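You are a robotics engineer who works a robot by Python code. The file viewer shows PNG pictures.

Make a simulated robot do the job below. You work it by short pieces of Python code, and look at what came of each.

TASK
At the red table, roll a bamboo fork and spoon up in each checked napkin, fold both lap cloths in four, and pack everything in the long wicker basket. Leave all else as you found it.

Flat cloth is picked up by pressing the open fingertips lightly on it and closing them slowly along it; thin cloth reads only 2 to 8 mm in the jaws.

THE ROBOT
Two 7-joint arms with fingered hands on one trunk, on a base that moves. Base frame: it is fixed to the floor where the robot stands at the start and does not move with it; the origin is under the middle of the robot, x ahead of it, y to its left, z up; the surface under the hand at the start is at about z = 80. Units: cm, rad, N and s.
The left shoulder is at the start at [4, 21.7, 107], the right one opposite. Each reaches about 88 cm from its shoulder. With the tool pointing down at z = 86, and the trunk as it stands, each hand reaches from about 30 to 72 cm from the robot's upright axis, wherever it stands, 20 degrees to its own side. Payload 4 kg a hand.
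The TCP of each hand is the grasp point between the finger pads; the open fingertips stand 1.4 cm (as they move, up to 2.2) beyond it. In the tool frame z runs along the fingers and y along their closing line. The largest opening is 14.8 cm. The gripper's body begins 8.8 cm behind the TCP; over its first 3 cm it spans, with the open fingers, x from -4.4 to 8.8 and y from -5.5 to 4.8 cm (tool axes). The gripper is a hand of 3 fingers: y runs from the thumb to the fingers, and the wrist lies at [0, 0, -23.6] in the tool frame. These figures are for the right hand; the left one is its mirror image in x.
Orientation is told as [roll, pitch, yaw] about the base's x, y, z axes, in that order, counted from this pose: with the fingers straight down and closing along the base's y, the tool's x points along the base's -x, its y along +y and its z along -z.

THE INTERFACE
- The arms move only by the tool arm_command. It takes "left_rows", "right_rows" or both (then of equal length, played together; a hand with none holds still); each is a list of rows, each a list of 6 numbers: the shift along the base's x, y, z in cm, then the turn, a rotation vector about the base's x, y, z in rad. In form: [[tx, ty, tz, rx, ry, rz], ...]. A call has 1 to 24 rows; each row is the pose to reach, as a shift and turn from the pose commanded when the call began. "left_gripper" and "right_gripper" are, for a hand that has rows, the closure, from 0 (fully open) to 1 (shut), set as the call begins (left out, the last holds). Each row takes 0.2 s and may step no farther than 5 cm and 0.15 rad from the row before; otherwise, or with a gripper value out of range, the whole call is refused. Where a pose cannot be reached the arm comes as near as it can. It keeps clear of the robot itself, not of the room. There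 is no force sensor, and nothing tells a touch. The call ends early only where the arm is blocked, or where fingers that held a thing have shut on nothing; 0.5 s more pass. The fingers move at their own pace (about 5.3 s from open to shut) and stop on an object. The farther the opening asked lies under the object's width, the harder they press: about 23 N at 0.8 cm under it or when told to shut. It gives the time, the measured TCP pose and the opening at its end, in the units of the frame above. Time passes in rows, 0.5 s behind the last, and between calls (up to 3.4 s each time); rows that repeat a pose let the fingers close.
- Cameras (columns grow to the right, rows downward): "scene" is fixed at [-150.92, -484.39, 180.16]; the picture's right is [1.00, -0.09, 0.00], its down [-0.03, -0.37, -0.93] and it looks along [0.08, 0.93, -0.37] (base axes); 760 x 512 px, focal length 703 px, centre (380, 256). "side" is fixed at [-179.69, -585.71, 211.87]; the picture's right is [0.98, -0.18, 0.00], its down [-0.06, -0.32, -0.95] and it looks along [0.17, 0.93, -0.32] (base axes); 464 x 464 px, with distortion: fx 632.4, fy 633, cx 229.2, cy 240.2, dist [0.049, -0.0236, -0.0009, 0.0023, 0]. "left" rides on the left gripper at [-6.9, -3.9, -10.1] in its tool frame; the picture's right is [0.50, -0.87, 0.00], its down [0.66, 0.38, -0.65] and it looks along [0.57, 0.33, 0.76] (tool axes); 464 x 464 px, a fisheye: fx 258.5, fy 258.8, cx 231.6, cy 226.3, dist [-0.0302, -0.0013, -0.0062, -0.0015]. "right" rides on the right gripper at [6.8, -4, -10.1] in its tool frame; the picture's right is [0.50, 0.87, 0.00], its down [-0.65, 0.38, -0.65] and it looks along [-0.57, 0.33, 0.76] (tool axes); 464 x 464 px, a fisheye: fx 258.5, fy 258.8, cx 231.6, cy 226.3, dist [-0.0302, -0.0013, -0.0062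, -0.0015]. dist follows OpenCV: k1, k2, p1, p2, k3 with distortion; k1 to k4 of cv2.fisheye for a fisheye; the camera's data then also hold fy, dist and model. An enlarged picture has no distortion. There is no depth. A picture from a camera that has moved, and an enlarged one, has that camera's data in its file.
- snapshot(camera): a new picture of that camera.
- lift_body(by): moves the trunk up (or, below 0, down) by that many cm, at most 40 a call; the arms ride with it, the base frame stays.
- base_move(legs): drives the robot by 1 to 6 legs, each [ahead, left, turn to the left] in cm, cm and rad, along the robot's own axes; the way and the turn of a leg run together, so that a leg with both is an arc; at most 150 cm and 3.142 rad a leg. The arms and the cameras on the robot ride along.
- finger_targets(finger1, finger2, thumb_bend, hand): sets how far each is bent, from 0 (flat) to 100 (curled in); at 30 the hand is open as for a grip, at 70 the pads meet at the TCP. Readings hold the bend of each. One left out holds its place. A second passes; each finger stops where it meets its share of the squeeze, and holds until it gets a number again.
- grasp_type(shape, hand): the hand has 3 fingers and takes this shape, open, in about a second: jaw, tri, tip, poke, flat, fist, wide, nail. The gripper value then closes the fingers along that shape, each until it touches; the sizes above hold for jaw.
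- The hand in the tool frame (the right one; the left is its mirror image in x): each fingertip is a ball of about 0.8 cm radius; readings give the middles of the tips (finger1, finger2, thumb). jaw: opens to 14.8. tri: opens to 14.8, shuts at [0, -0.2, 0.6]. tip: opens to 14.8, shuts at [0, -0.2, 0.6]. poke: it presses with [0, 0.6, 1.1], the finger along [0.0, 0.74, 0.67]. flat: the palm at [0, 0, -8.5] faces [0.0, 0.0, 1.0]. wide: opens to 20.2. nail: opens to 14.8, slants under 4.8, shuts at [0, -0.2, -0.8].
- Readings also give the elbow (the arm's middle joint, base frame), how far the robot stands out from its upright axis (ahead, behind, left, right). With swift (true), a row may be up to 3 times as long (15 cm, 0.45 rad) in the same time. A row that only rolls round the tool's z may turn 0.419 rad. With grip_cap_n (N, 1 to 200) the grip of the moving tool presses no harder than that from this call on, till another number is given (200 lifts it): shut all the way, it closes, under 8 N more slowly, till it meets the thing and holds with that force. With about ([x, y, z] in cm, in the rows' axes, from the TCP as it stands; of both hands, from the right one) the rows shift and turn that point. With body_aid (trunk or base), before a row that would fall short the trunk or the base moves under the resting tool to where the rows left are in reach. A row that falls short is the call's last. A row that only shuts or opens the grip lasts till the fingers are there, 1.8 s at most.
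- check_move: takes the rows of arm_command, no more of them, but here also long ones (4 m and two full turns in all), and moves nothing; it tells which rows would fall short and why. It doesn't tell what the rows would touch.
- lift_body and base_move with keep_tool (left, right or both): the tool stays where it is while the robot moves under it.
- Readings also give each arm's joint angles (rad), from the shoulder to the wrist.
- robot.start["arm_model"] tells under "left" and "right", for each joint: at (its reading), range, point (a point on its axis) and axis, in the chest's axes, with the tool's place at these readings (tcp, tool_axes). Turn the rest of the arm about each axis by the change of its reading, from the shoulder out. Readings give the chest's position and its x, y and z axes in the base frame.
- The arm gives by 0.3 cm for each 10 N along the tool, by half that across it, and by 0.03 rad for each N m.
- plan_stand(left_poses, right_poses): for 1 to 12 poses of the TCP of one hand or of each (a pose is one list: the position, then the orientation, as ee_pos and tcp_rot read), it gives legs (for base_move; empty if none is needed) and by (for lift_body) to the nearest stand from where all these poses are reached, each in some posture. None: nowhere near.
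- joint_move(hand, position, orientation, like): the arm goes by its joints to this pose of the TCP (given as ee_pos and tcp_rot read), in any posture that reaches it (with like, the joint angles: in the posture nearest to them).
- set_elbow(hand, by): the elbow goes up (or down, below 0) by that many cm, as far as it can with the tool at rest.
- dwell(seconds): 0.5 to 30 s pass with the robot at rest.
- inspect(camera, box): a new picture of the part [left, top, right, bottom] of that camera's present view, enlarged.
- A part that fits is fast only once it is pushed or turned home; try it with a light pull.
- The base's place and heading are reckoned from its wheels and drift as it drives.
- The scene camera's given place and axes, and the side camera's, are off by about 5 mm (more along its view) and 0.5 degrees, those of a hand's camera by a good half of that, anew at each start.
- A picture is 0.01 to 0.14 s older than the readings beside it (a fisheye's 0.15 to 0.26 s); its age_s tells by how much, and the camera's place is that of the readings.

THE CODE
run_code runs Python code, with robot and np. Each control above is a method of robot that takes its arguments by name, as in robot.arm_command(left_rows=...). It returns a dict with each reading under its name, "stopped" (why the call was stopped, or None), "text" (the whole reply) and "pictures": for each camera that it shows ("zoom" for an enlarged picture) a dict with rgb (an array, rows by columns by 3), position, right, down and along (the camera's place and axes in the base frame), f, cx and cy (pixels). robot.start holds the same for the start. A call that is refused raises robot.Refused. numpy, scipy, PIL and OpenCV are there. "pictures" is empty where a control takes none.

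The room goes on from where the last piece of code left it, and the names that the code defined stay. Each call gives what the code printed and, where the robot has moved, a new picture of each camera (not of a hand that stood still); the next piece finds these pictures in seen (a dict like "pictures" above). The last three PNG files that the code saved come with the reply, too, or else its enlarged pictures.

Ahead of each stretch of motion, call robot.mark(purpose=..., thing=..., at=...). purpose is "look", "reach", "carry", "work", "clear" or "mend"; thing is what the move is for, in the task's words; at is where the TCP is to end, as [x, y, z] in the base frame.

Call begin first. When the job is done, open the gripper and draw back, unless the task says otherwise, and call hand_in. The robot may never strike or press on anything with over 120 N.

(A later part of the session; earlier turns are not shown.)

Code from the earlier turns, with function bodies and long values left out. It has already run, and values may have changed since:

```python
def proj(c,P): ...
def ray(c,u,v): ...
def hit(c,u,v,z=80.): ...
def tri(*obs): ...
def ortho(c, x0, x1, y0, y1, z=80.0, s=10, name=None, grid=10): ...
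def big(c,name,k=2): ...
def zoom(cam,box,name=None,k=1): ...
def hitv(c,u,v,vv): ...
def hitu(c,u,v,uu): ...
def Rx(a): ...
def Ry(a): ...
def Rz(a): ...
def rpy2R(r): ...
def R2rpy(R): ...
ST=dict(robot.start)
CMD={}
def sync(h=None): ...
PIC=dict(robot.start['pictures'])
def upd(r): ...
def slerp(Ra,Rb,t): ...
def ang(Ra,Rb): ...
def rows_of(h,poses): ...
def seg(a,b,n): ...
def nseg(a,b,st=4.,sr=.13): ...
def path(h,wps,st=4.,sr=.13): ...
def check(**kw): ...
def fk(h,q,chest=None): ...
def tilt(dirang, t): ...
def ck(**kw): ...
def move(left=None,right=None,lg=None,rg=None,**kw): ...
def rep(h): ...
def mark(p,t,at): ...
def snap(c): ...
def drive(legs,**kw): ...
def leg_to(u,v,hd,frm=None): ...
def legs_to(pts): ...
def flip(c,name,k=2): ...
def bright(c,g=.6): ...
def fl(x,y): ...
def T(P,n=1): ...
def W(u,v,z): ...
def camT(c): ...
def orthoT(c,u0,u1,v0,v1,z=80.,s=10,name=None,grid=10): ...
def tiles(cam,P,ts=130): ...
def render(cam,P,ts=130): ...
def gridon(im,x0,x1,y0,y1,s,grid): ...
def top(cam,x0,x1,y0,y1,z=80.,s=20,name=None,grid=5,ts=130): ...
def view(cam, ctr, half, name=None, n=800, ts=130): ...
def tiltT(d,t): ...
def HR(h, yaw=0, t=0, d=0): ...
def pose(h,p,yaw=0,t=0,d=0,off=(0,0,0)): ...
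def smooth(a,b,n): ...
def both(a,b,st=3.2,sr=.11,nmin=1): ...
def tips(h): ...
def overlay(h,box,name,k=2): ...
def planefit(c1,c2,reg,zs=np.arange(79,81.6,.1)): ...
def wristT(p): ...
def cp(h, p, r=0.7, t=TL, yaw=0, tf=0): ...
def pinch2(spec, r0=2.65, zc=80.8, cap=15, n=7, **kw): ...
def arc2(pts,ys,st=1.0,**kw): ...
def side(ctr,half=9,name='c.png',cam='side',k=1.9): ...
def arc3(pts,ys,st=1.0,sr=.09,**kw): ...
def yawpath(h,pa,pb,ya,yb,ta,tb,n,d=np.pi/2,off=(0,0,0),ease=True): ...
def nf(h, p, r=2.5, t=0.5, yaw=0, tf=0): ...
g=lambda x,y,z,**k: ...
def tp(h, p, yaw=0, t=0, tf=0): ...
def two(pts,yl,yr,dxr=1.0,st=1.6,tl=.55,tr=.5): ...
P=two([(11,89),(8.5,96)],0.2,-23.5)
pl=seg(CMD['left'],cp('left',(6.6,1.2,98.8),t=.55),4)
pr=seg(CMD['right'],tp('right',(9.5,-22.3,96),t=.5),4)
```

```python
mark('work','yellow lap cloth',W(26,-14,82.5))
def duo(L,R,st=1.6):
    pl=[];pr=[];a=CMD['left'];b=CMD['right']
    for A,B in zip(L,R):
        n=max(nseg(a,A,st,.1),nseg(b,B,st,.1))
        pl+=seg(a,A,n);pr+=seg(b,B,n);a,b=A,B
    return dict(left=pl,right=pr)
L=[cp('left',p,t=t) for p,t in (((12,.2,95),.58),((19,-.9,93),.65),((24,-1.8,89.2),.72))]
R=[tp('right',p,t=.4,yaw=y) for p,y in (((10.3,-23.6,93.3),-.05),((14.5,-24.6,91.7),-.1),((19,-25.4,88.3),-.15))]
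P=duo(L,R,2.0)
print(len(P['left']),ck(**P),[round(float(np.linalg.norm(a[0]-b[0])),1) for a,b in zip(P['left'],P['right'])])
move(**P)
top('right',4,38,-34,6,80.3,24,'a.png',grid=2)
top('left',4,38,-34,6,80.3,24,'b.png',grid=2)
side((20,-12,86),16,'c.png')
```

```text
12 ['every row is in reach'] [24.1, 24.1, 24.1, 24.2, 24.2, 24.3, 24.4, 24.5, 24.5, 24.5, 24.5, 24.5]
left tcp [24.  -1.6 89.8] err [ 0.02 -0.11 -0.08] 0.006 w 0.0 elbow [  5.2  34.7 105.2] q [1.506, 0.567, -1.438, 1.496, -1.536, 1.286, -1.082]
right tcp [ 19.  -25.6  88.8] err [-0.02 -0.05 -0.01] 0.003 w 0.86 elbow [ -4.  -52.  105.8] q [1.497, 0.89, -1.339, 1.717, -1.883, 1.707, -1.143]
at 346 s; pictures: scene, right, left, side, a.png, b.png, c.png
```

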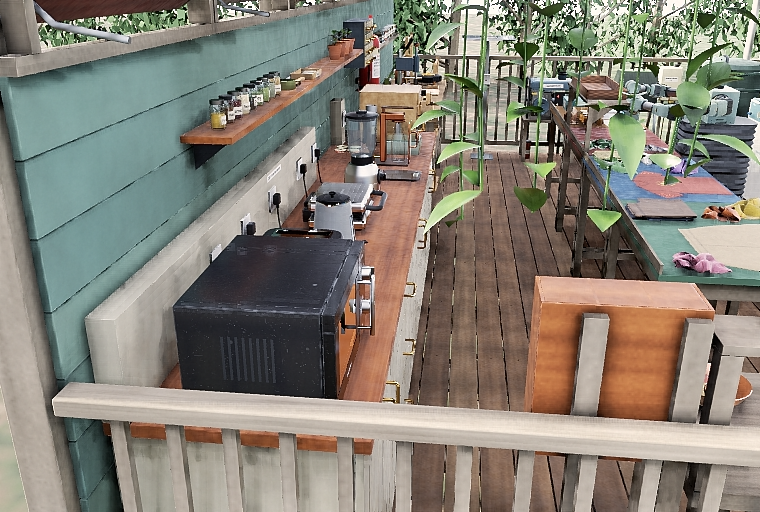

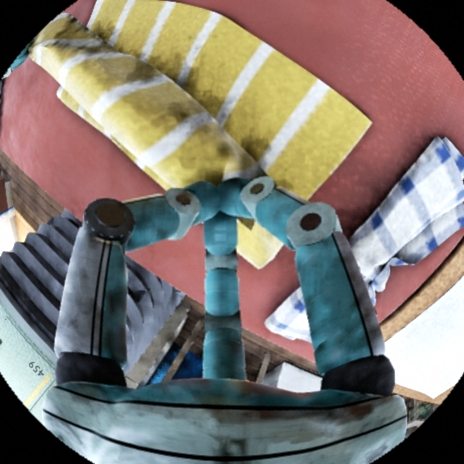

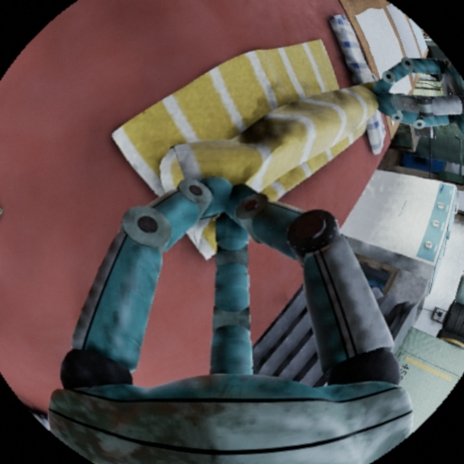

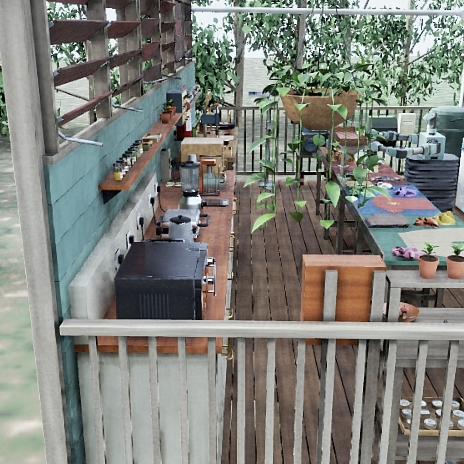

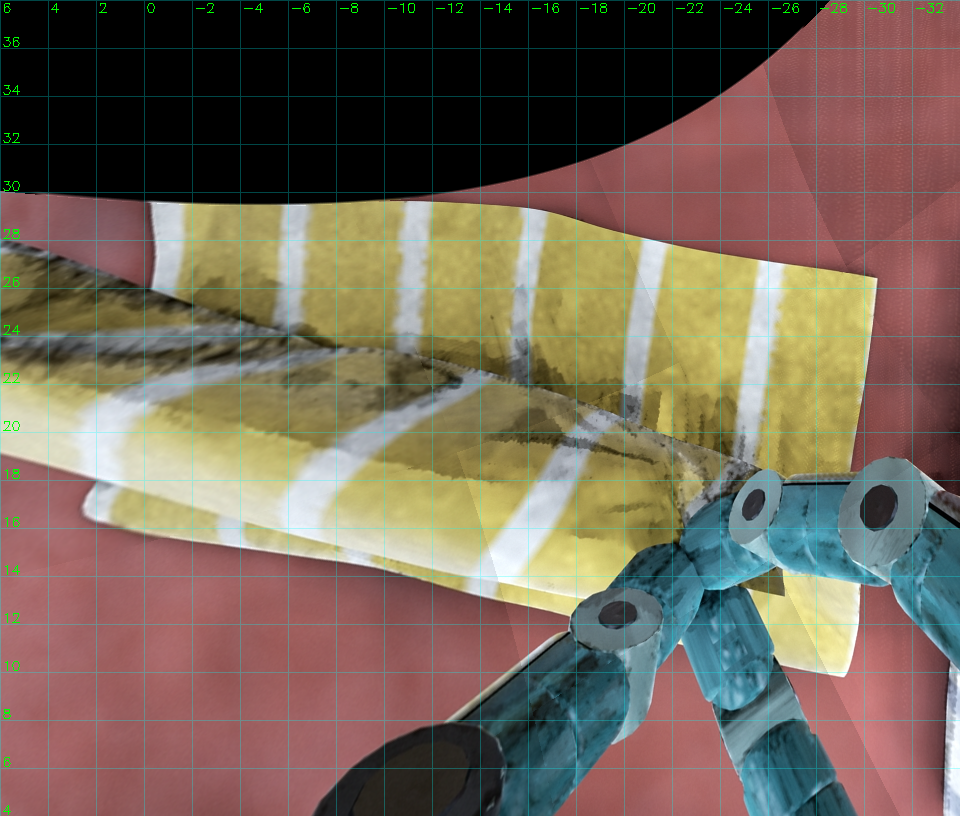

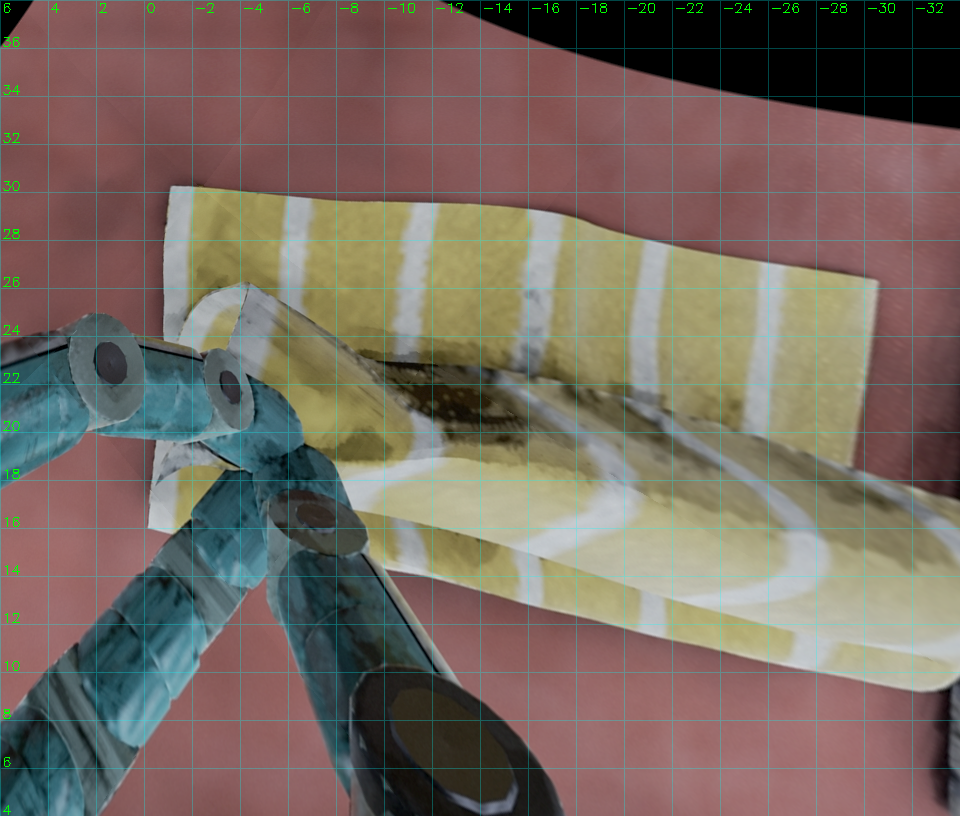

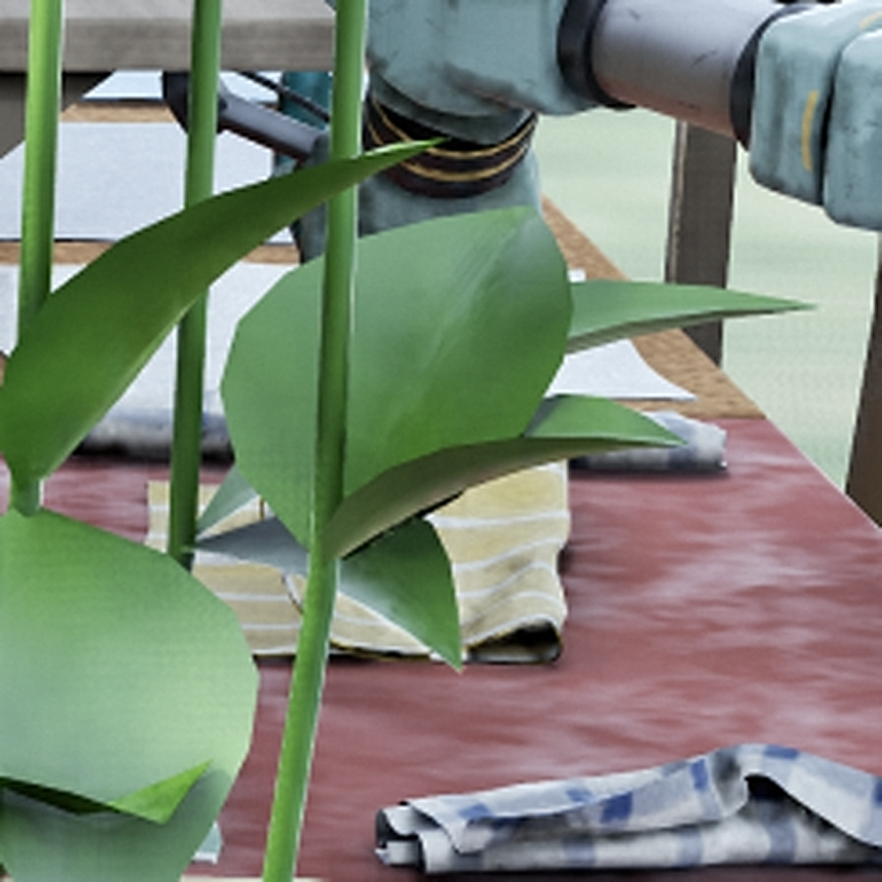

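```python
mark('mend','yellow lap cloth',W(7,-11,92))
L=[cp('left',p,t=t) for p,t in (((19,-.9,92.8),.68),((13,0,93.8),.62),((8.7,.6,92.2),.6))]
R=[tp('right',p,t=.4,yaw=-.15) for p in ((15,-24.7,91),(9.8,-23.9,92),(5.8,-23.3,90.8))]
P=duo(L,R,2.2)
print(len(P['left']),ck(**P),[round(float(np.linalg.norm(a[0]-b[0])),1) for a,b in zip(P['left'],P['right'])])
move(**P)
top('right',0,34,-34,6,80.3,24,'a.png',grid=2)
top('left',0,34,-34,6,80.3,24,'b.png',grid=2)
side((16,-12,86),16,'c.png')
```

```text
9 ['every row is in reach'] [24.5, 24.5, 24.5, 24.5, 24.5, 24.5, 24.5, 24.4, 24.4]
left tcp [ 8.7  0.8 92.9] err [-0.04 -0.12  0.01] 0.005 w 0.0 elbow [  1.2  40.9 108.7] q [1.621, 0.766, -1.44, 2.143, -1.703, 1.292, -0.545]
right tcp [  5.8 -23.5  91.4] err [-0.   -0.03  0.07] 0.003 w 0.86 elbow [ -9.2 -56.1 106.3] q [1.492, 1.07, -1.23, 2.246, -1.85, 1.702, -0.773]
at 350 s; pictures: scene, right, left, side, a.png, b.png, c.png
```

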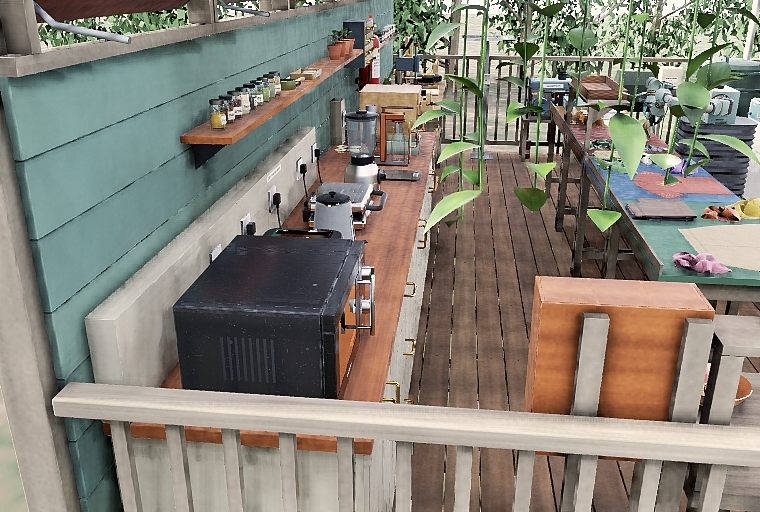

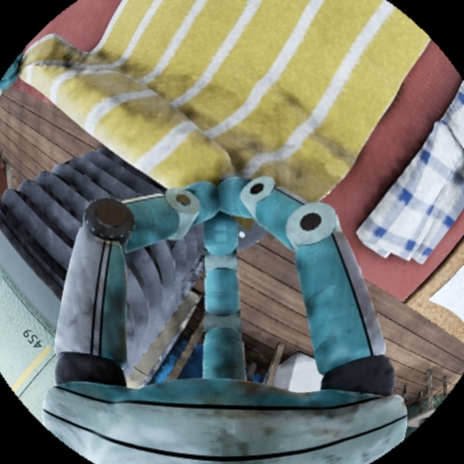

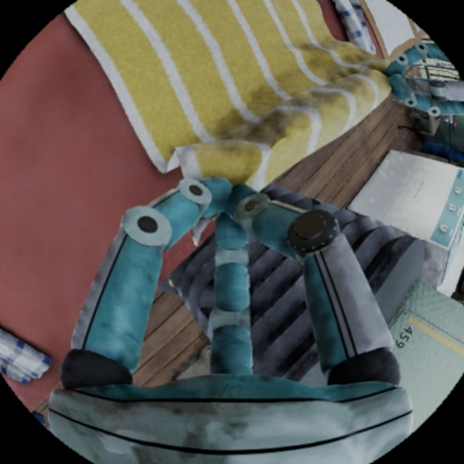

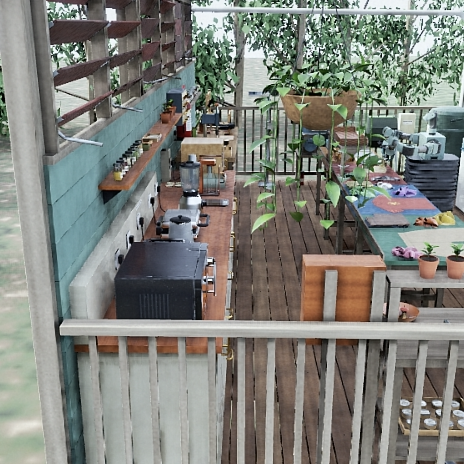

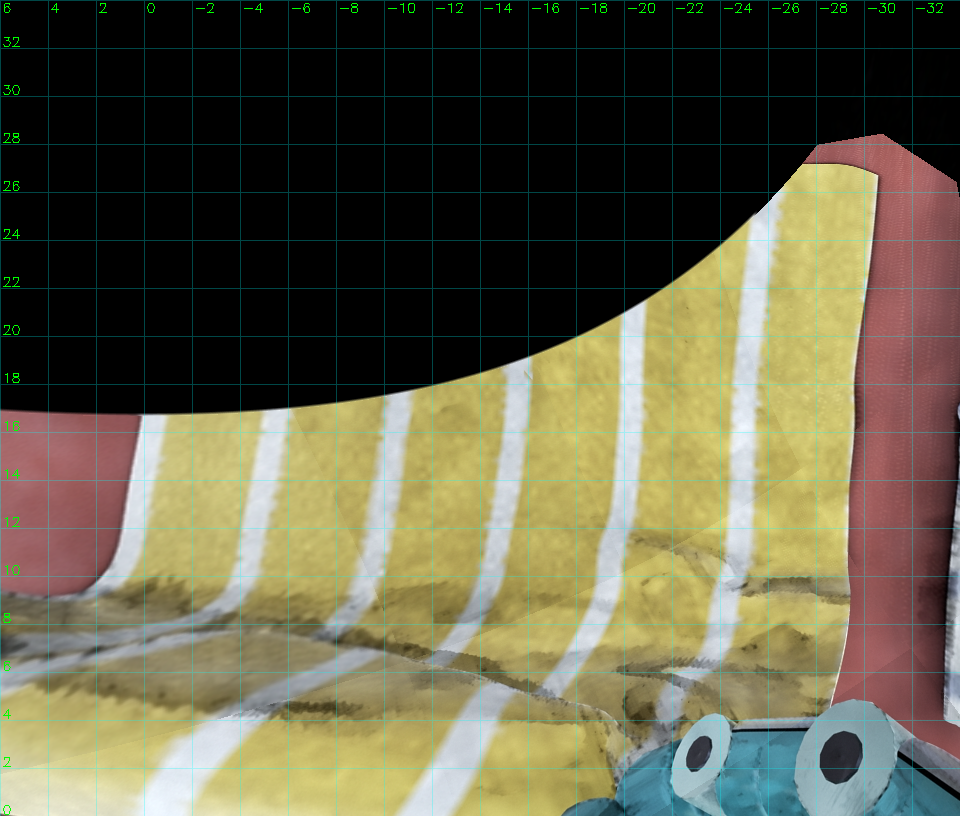

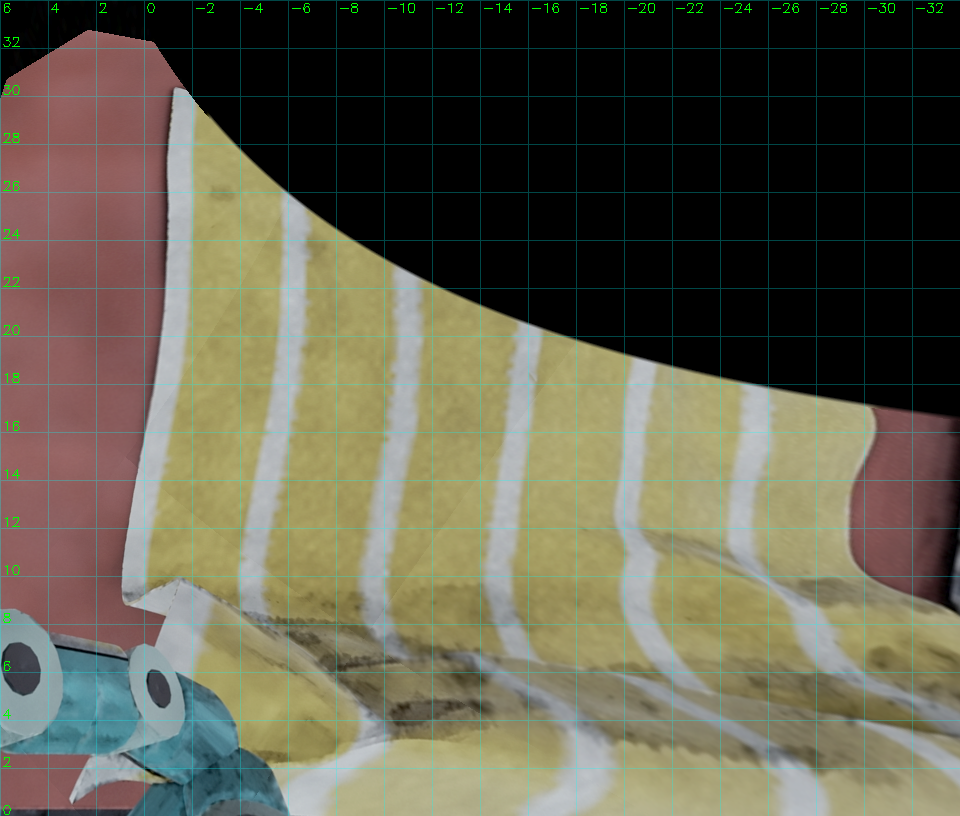

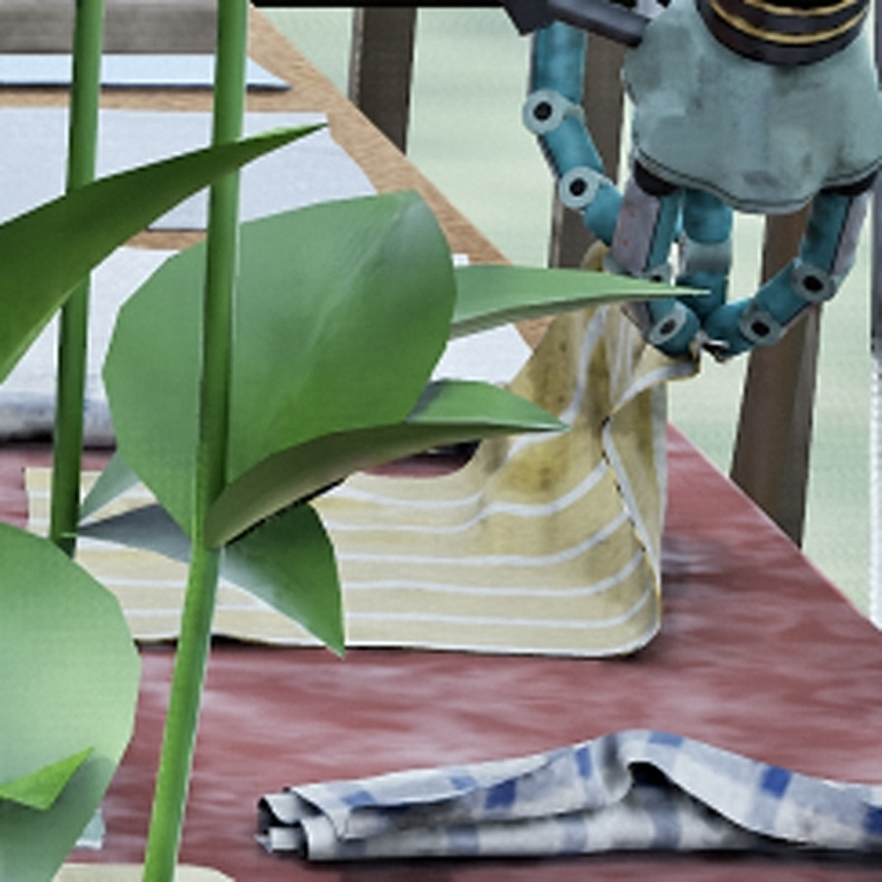

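```python
mark('work','yellow lap cloth',W(25,-14,83))
L=[cp('left',p,t=t) for p,t in (((13,0,91.8),.62),((18,-.8,90.3),.66),((22,-1.5,87.5),.7),((25.3,-2.1,84.8),.72),((28.2,-2.5,83),.72))]
R=[tp('right',p,t=.4,yaw=-.15) for p in ((9.3,-23.9,90.5),(13.3,-24.6,89.3),(16.8,-25.2,87),(19.7,-25.7,84.6),(22.3,-26.1,83))]
P=duo(L,R,1.7)
print(len(P['left']),ck(**P),[round(float(np.linalg.norm(a[0]-b[0])),1) for a,b in zip(P['left'],P['right'])])
move(**P)
top('right',4,38,-34,6,80.5,24,'a.png',grid=2)
top('left',4,38,-34,6,80.5,24,'b.png',grid=2)
view('left',(24,-14,82),12,'c.png')
```

```text
16 ['every row is in reach'] [24.4, 24.5, 24.5, 24.5, 24.6, 24.6, 24.6, 24.6, 24.6, 24.6, 24.6, 24.6, 24.6, 24.6, 24.7, 24.7]
left tcp [28.1 -2.3 83.6] err [ 0.06 -0.08 -0.05] 0.008 w 0.0 elbow [  6.4  31.  102. ] q [1.415, 0.457, -1.457, 1.237, -1.511, 1.272, -1.278]
right tcp [ 22.2 -26.3  83.6] err [ 0.02 -0.07  0.03] 0.004 w 0.86 elbow [ -2.7 -50.6 103.3] q [1.412, 0.834, -1.361, 1.562, -1.897, 1.628, -1.239]
at 353 s; pictures: scene, right, left, side, a.png, b.png, c.png
```

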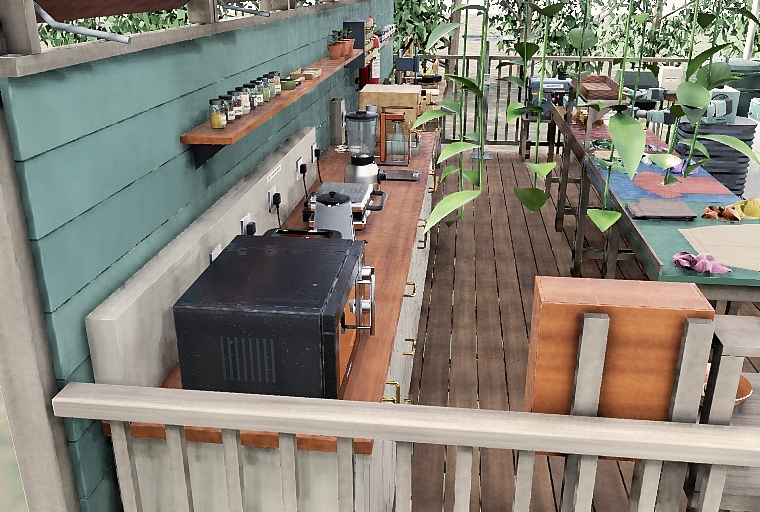

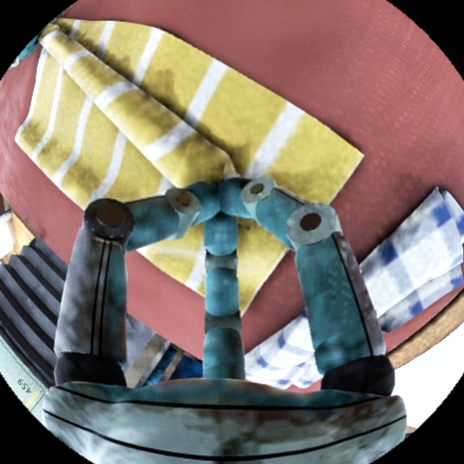

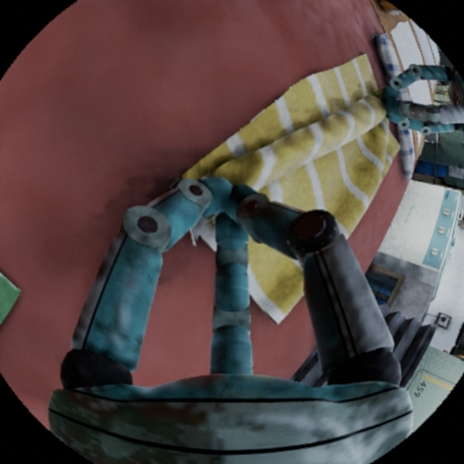

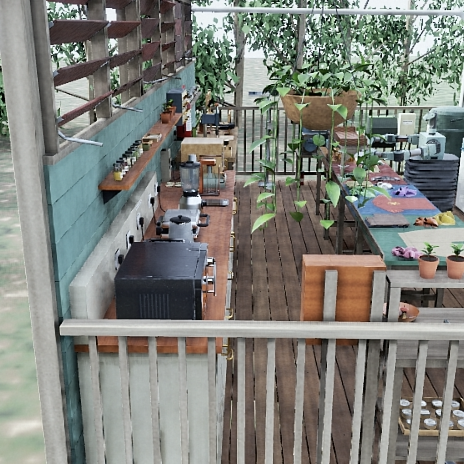

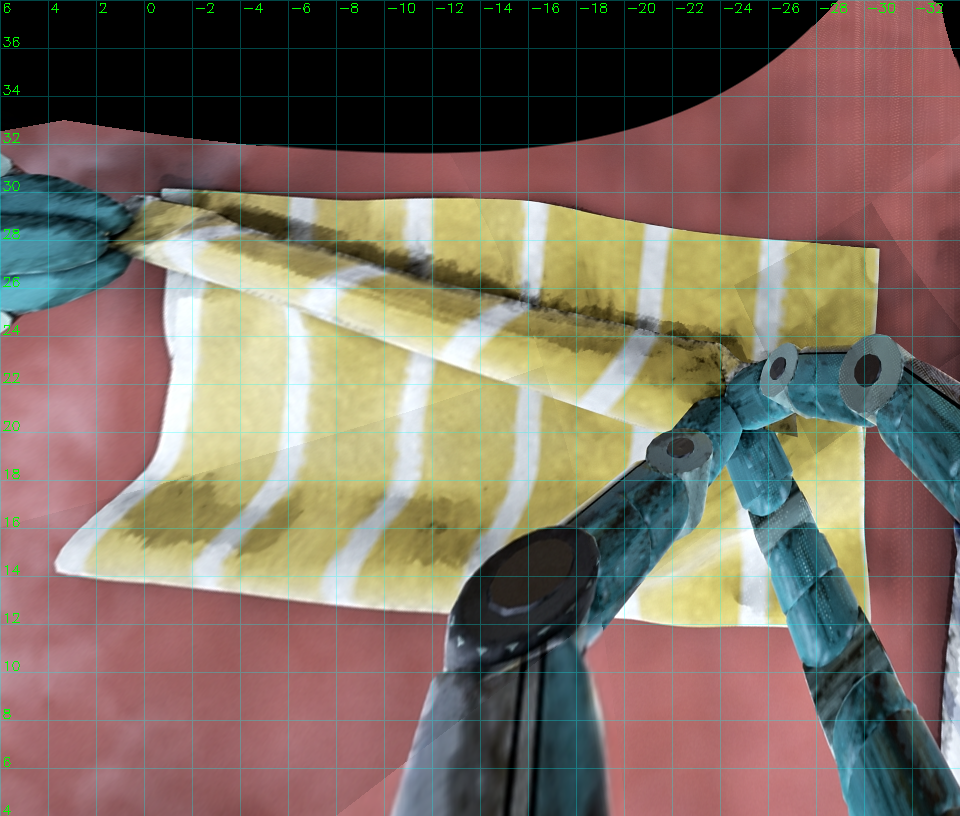

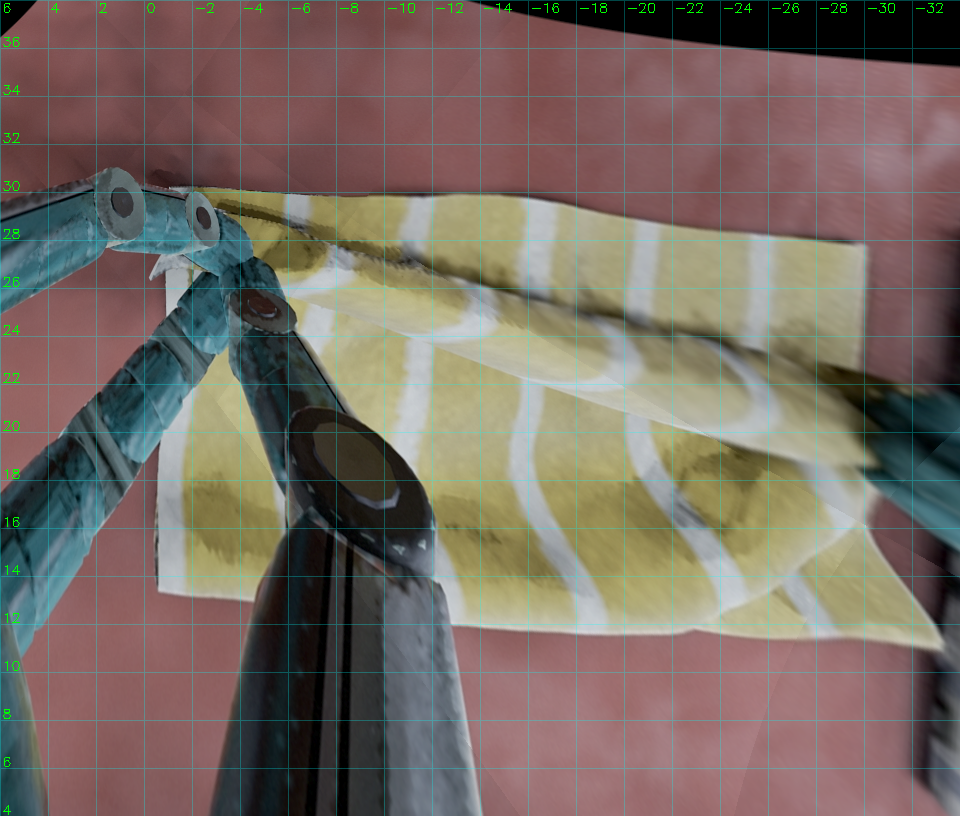

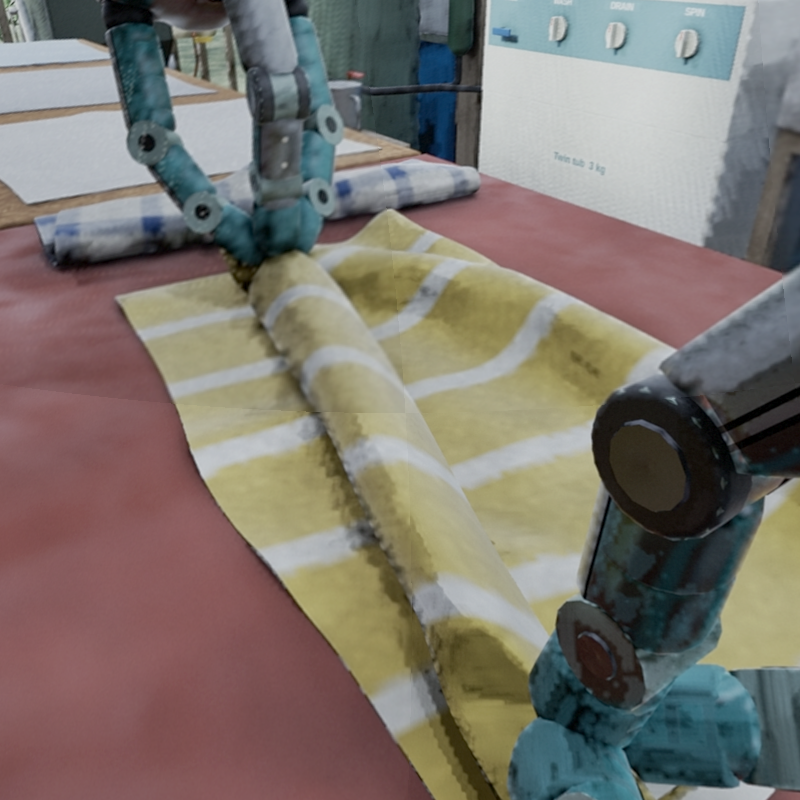

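```python
mark('mend','yellow lap cloth',W(20,-13,83))
L=[cp('left',p,t=t) for p,t in (((23,-1.7,89),.7),((17,-.6,92.5),.65),((9.5,.5,92.3),.6))]
R=[tp('right',p,t=.4,yaw=-.15) for p in ((18,-25.4,88),(12.8,-24.4,91),(5.8,-23.3,90.8))]
L+=[cp('left',p,t=t,tf=f) for p,t,f in (((13,0,91.3),.62,-.1),((17.3,-.6,89.2),.66,-.2),((20.5,-1.1,86.3),.7,-.33),((22.8,-1.5,83.3),.72,-.45))]
R+=[tp('right',p,t=.4,yaw=-.12,tf=f) for p,f in (((9,-23.8,90),-.1),((12.5,-24.4,88.3),-.2),((15.2,-24.9,86),-.33),((17.2,-25.2,83.3),-.45))]
P=duo(L,R,2.2)
print(len(P['left']),ck(**P),[round(float(np.linalg.norm(a[0]-b[0])),1) for a,b in zip(P['left'],P['right'])])
print([np.round(wristT(p),1) for p in P['left'][-8:]])
```

```text
22 ['every row is in reach'] [24.7, 24.6, 24.6, 24.6, 24.6, 24.6, 24.6, 24.5, 24.5, 24.5, 24.5, 24.4, 24.5, 24.5, 24.5, 24.6, 24.6, 24.7, 24.7, 24.8, 24.8, 24.8]
[array([ 17. ,  13.8, 110.1]), array([ 19.1,  13.9, 109.2]), array([ 21.1,  14. , 108.1]), array([ 23. ,  14.1, 106.8]), array([ 24.8,  14.1, 105.4]), array([ 26.6,  14.2, 104. ]), array([ 28.7,  14.2, 102. ]), array([30.8, 14.2, 99.9])]
at 353 s; pictures: scene, side
```

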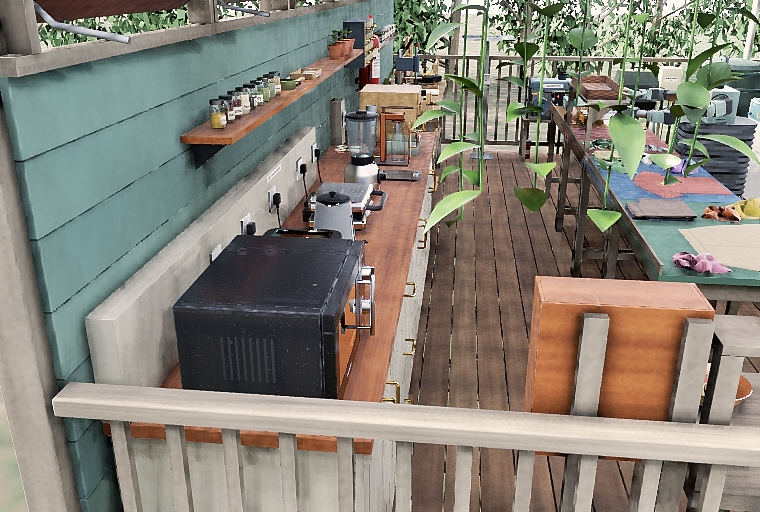

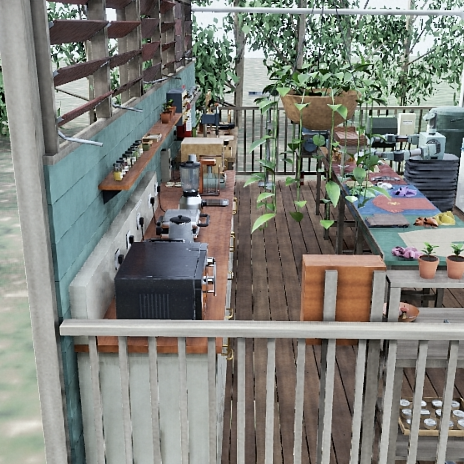

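```python
move(**P)
top('right',2,36,-34,6,80.5,24,'a.png',grid=2)
top('left',2,36,-34,6,80.5,24,'b.png',grid=2)
side((18,-8,84),13,'c.png')
for h in ('left','right'): print(np.round(T(np.array(PIC[h]['position'])),1))
```

```text
left tcp [23.1 -1.3 83.9] err [ 0.03 -0.06 -0.01] 0.008 w 0.0 elbow [  7.1  29.1 102.2] q [1.433, 0.401, -1.525, 1.045, -1.342, 1.646, -1.346]
right tcp [ 17.4 -25.4  83.9] err [ 0.03 -0.04  0.08] 0.006 w 0.84 elbow [ 1.000e-01 -4.760e+01  1.041e+02] q [1.464, 0.726, -1.487, 1.302, -1.728, 2.0, -1.457]
[33.7  2.4 90.1]
[ 28.1 -26.8  90.7]
at 358 s; pictures: scene, right, left, side, a.png, b.png, c.png
```

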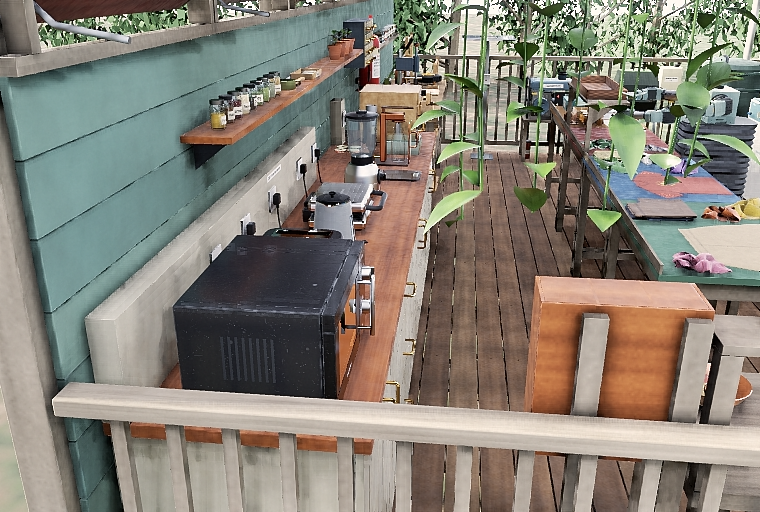

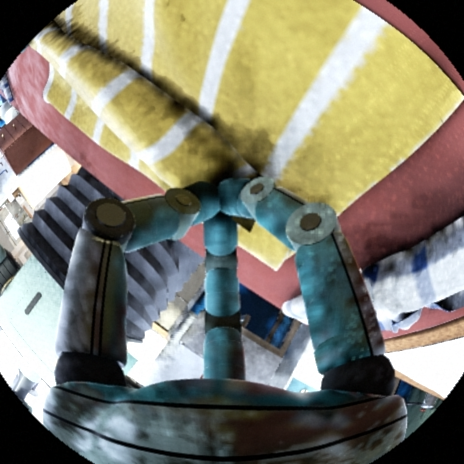

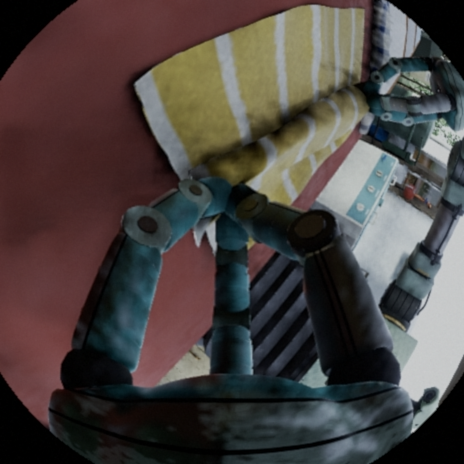

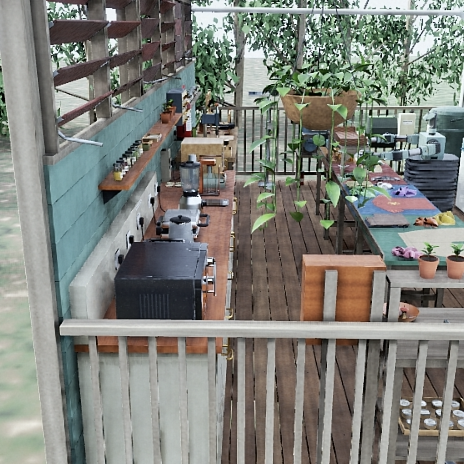

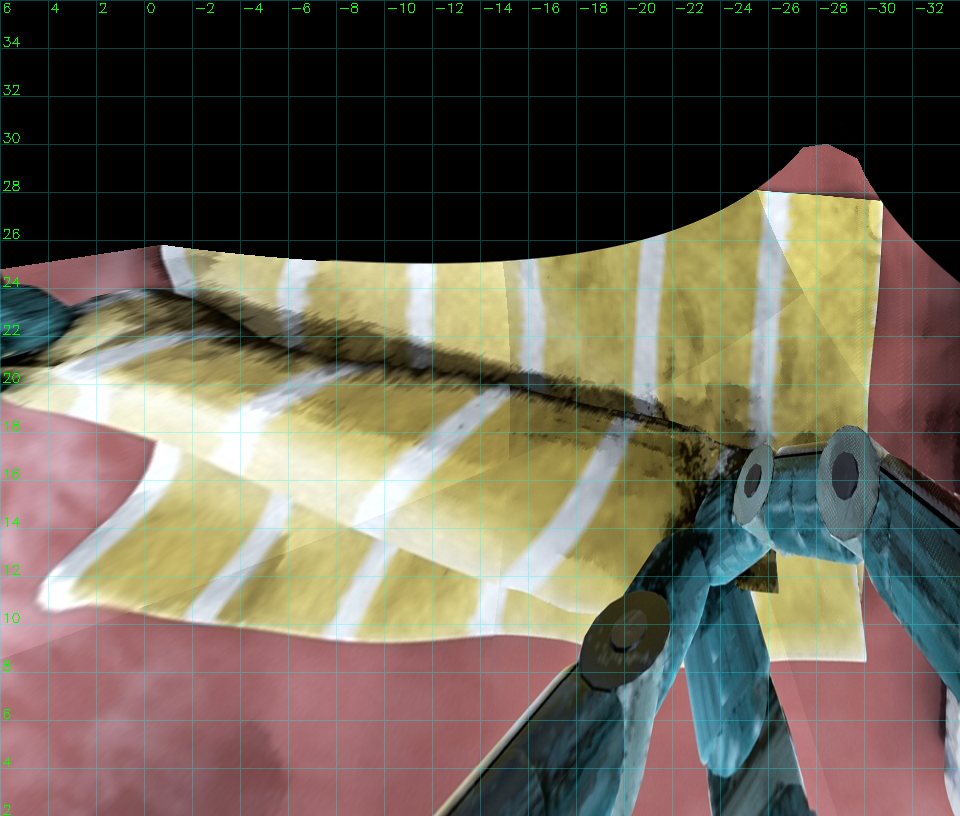

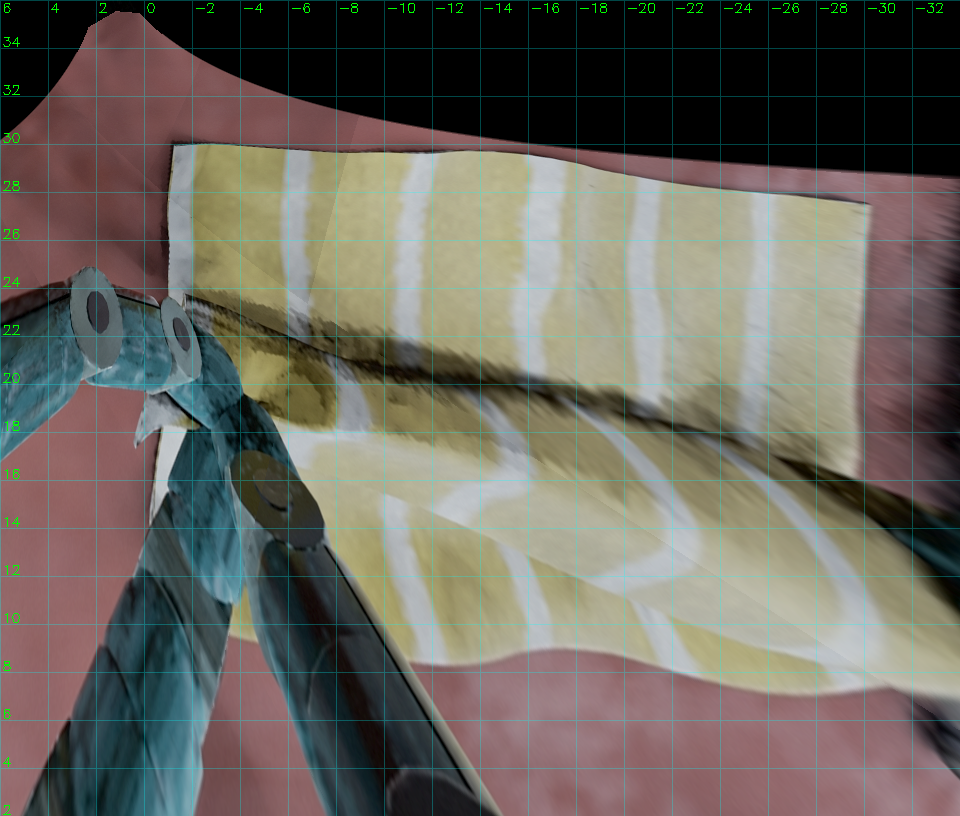

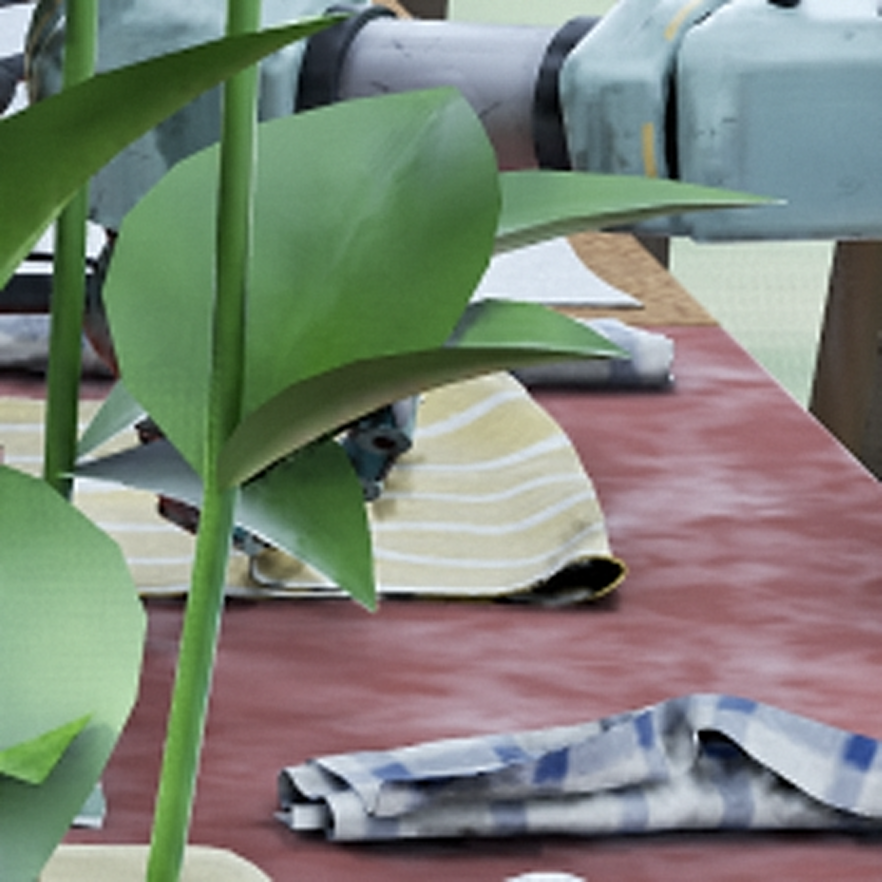

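```python
mark('clear','yellow lap cloth',W(22,-13,90))
pl=seg(CMD['left'],cp('left',(23.6,-1.6,83.5),t=.72,tf=-.45),4)
pr=seg(CMD['right'],tp('right',(18.2,-25.3,83.5),t=.4,yaw=-.12,tf=-.45),4)
pl+=seg(pl[-1],cp('left',(25,-1.0,87),t=.7,tf=-.15),4)+seg(cp('left',(25,-1.0,87),t=.7,tf=-.15),cp('left',(24,0,90),t=.65,tf=0),2)
b=tp('right',(21.5,-25.8,87.3),t=.4,yaw=-.12,tf=-.15)
pr+=seg(pr[-1],b,4)+seg(b,tp('right',(22,-25.8,91),t=.4,yaw=-.1,tf=0),2)
print([np.round(wristT(p),1) for p in pl[3:]])
move(left=pl,right=pr,lg=.7,rg=.7)
top('right',2,36,-34,6,80.6,24,'a.png',grid=2)
top('left',2,36,-34,6,80.6,24,'b.png',grid=2)
side((18,-8,84),13,'c.png')
```

```text
[array([ 31.6,  14.1, 100.1]), array([ 30.7,  14.2, 101.6]), array([ 29.8,  14.2, 103. ]), array([ 28.8,  14.3, 104.3]), array([ 27.8,  14.3, 105.5]), array([ 25.9,  14.3, 107.6]), array([ 24. ,  14.4, 109.5])]
left tcp [24.   0.2 90.7] err [-0.07 -0.13 -0.02] 0.002 w 4.51 elbow [  5.   35.  107.2] q [1.574, 0.579, -1.489, 1.494, -1.546, 1.342, -1.086]
right tcp [ 22.  -26.   91.6] err [-0.08 -0.06  0.06] 0.004 w 4.56 elbow [ -2.  -50.3 107.7] q [1.58, 0.819, -1.372, 1.536, -1.852, 1.785, -1.316]
at 361 s; pictures: scene, right, left, side, a.png, b.png, c.png
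```

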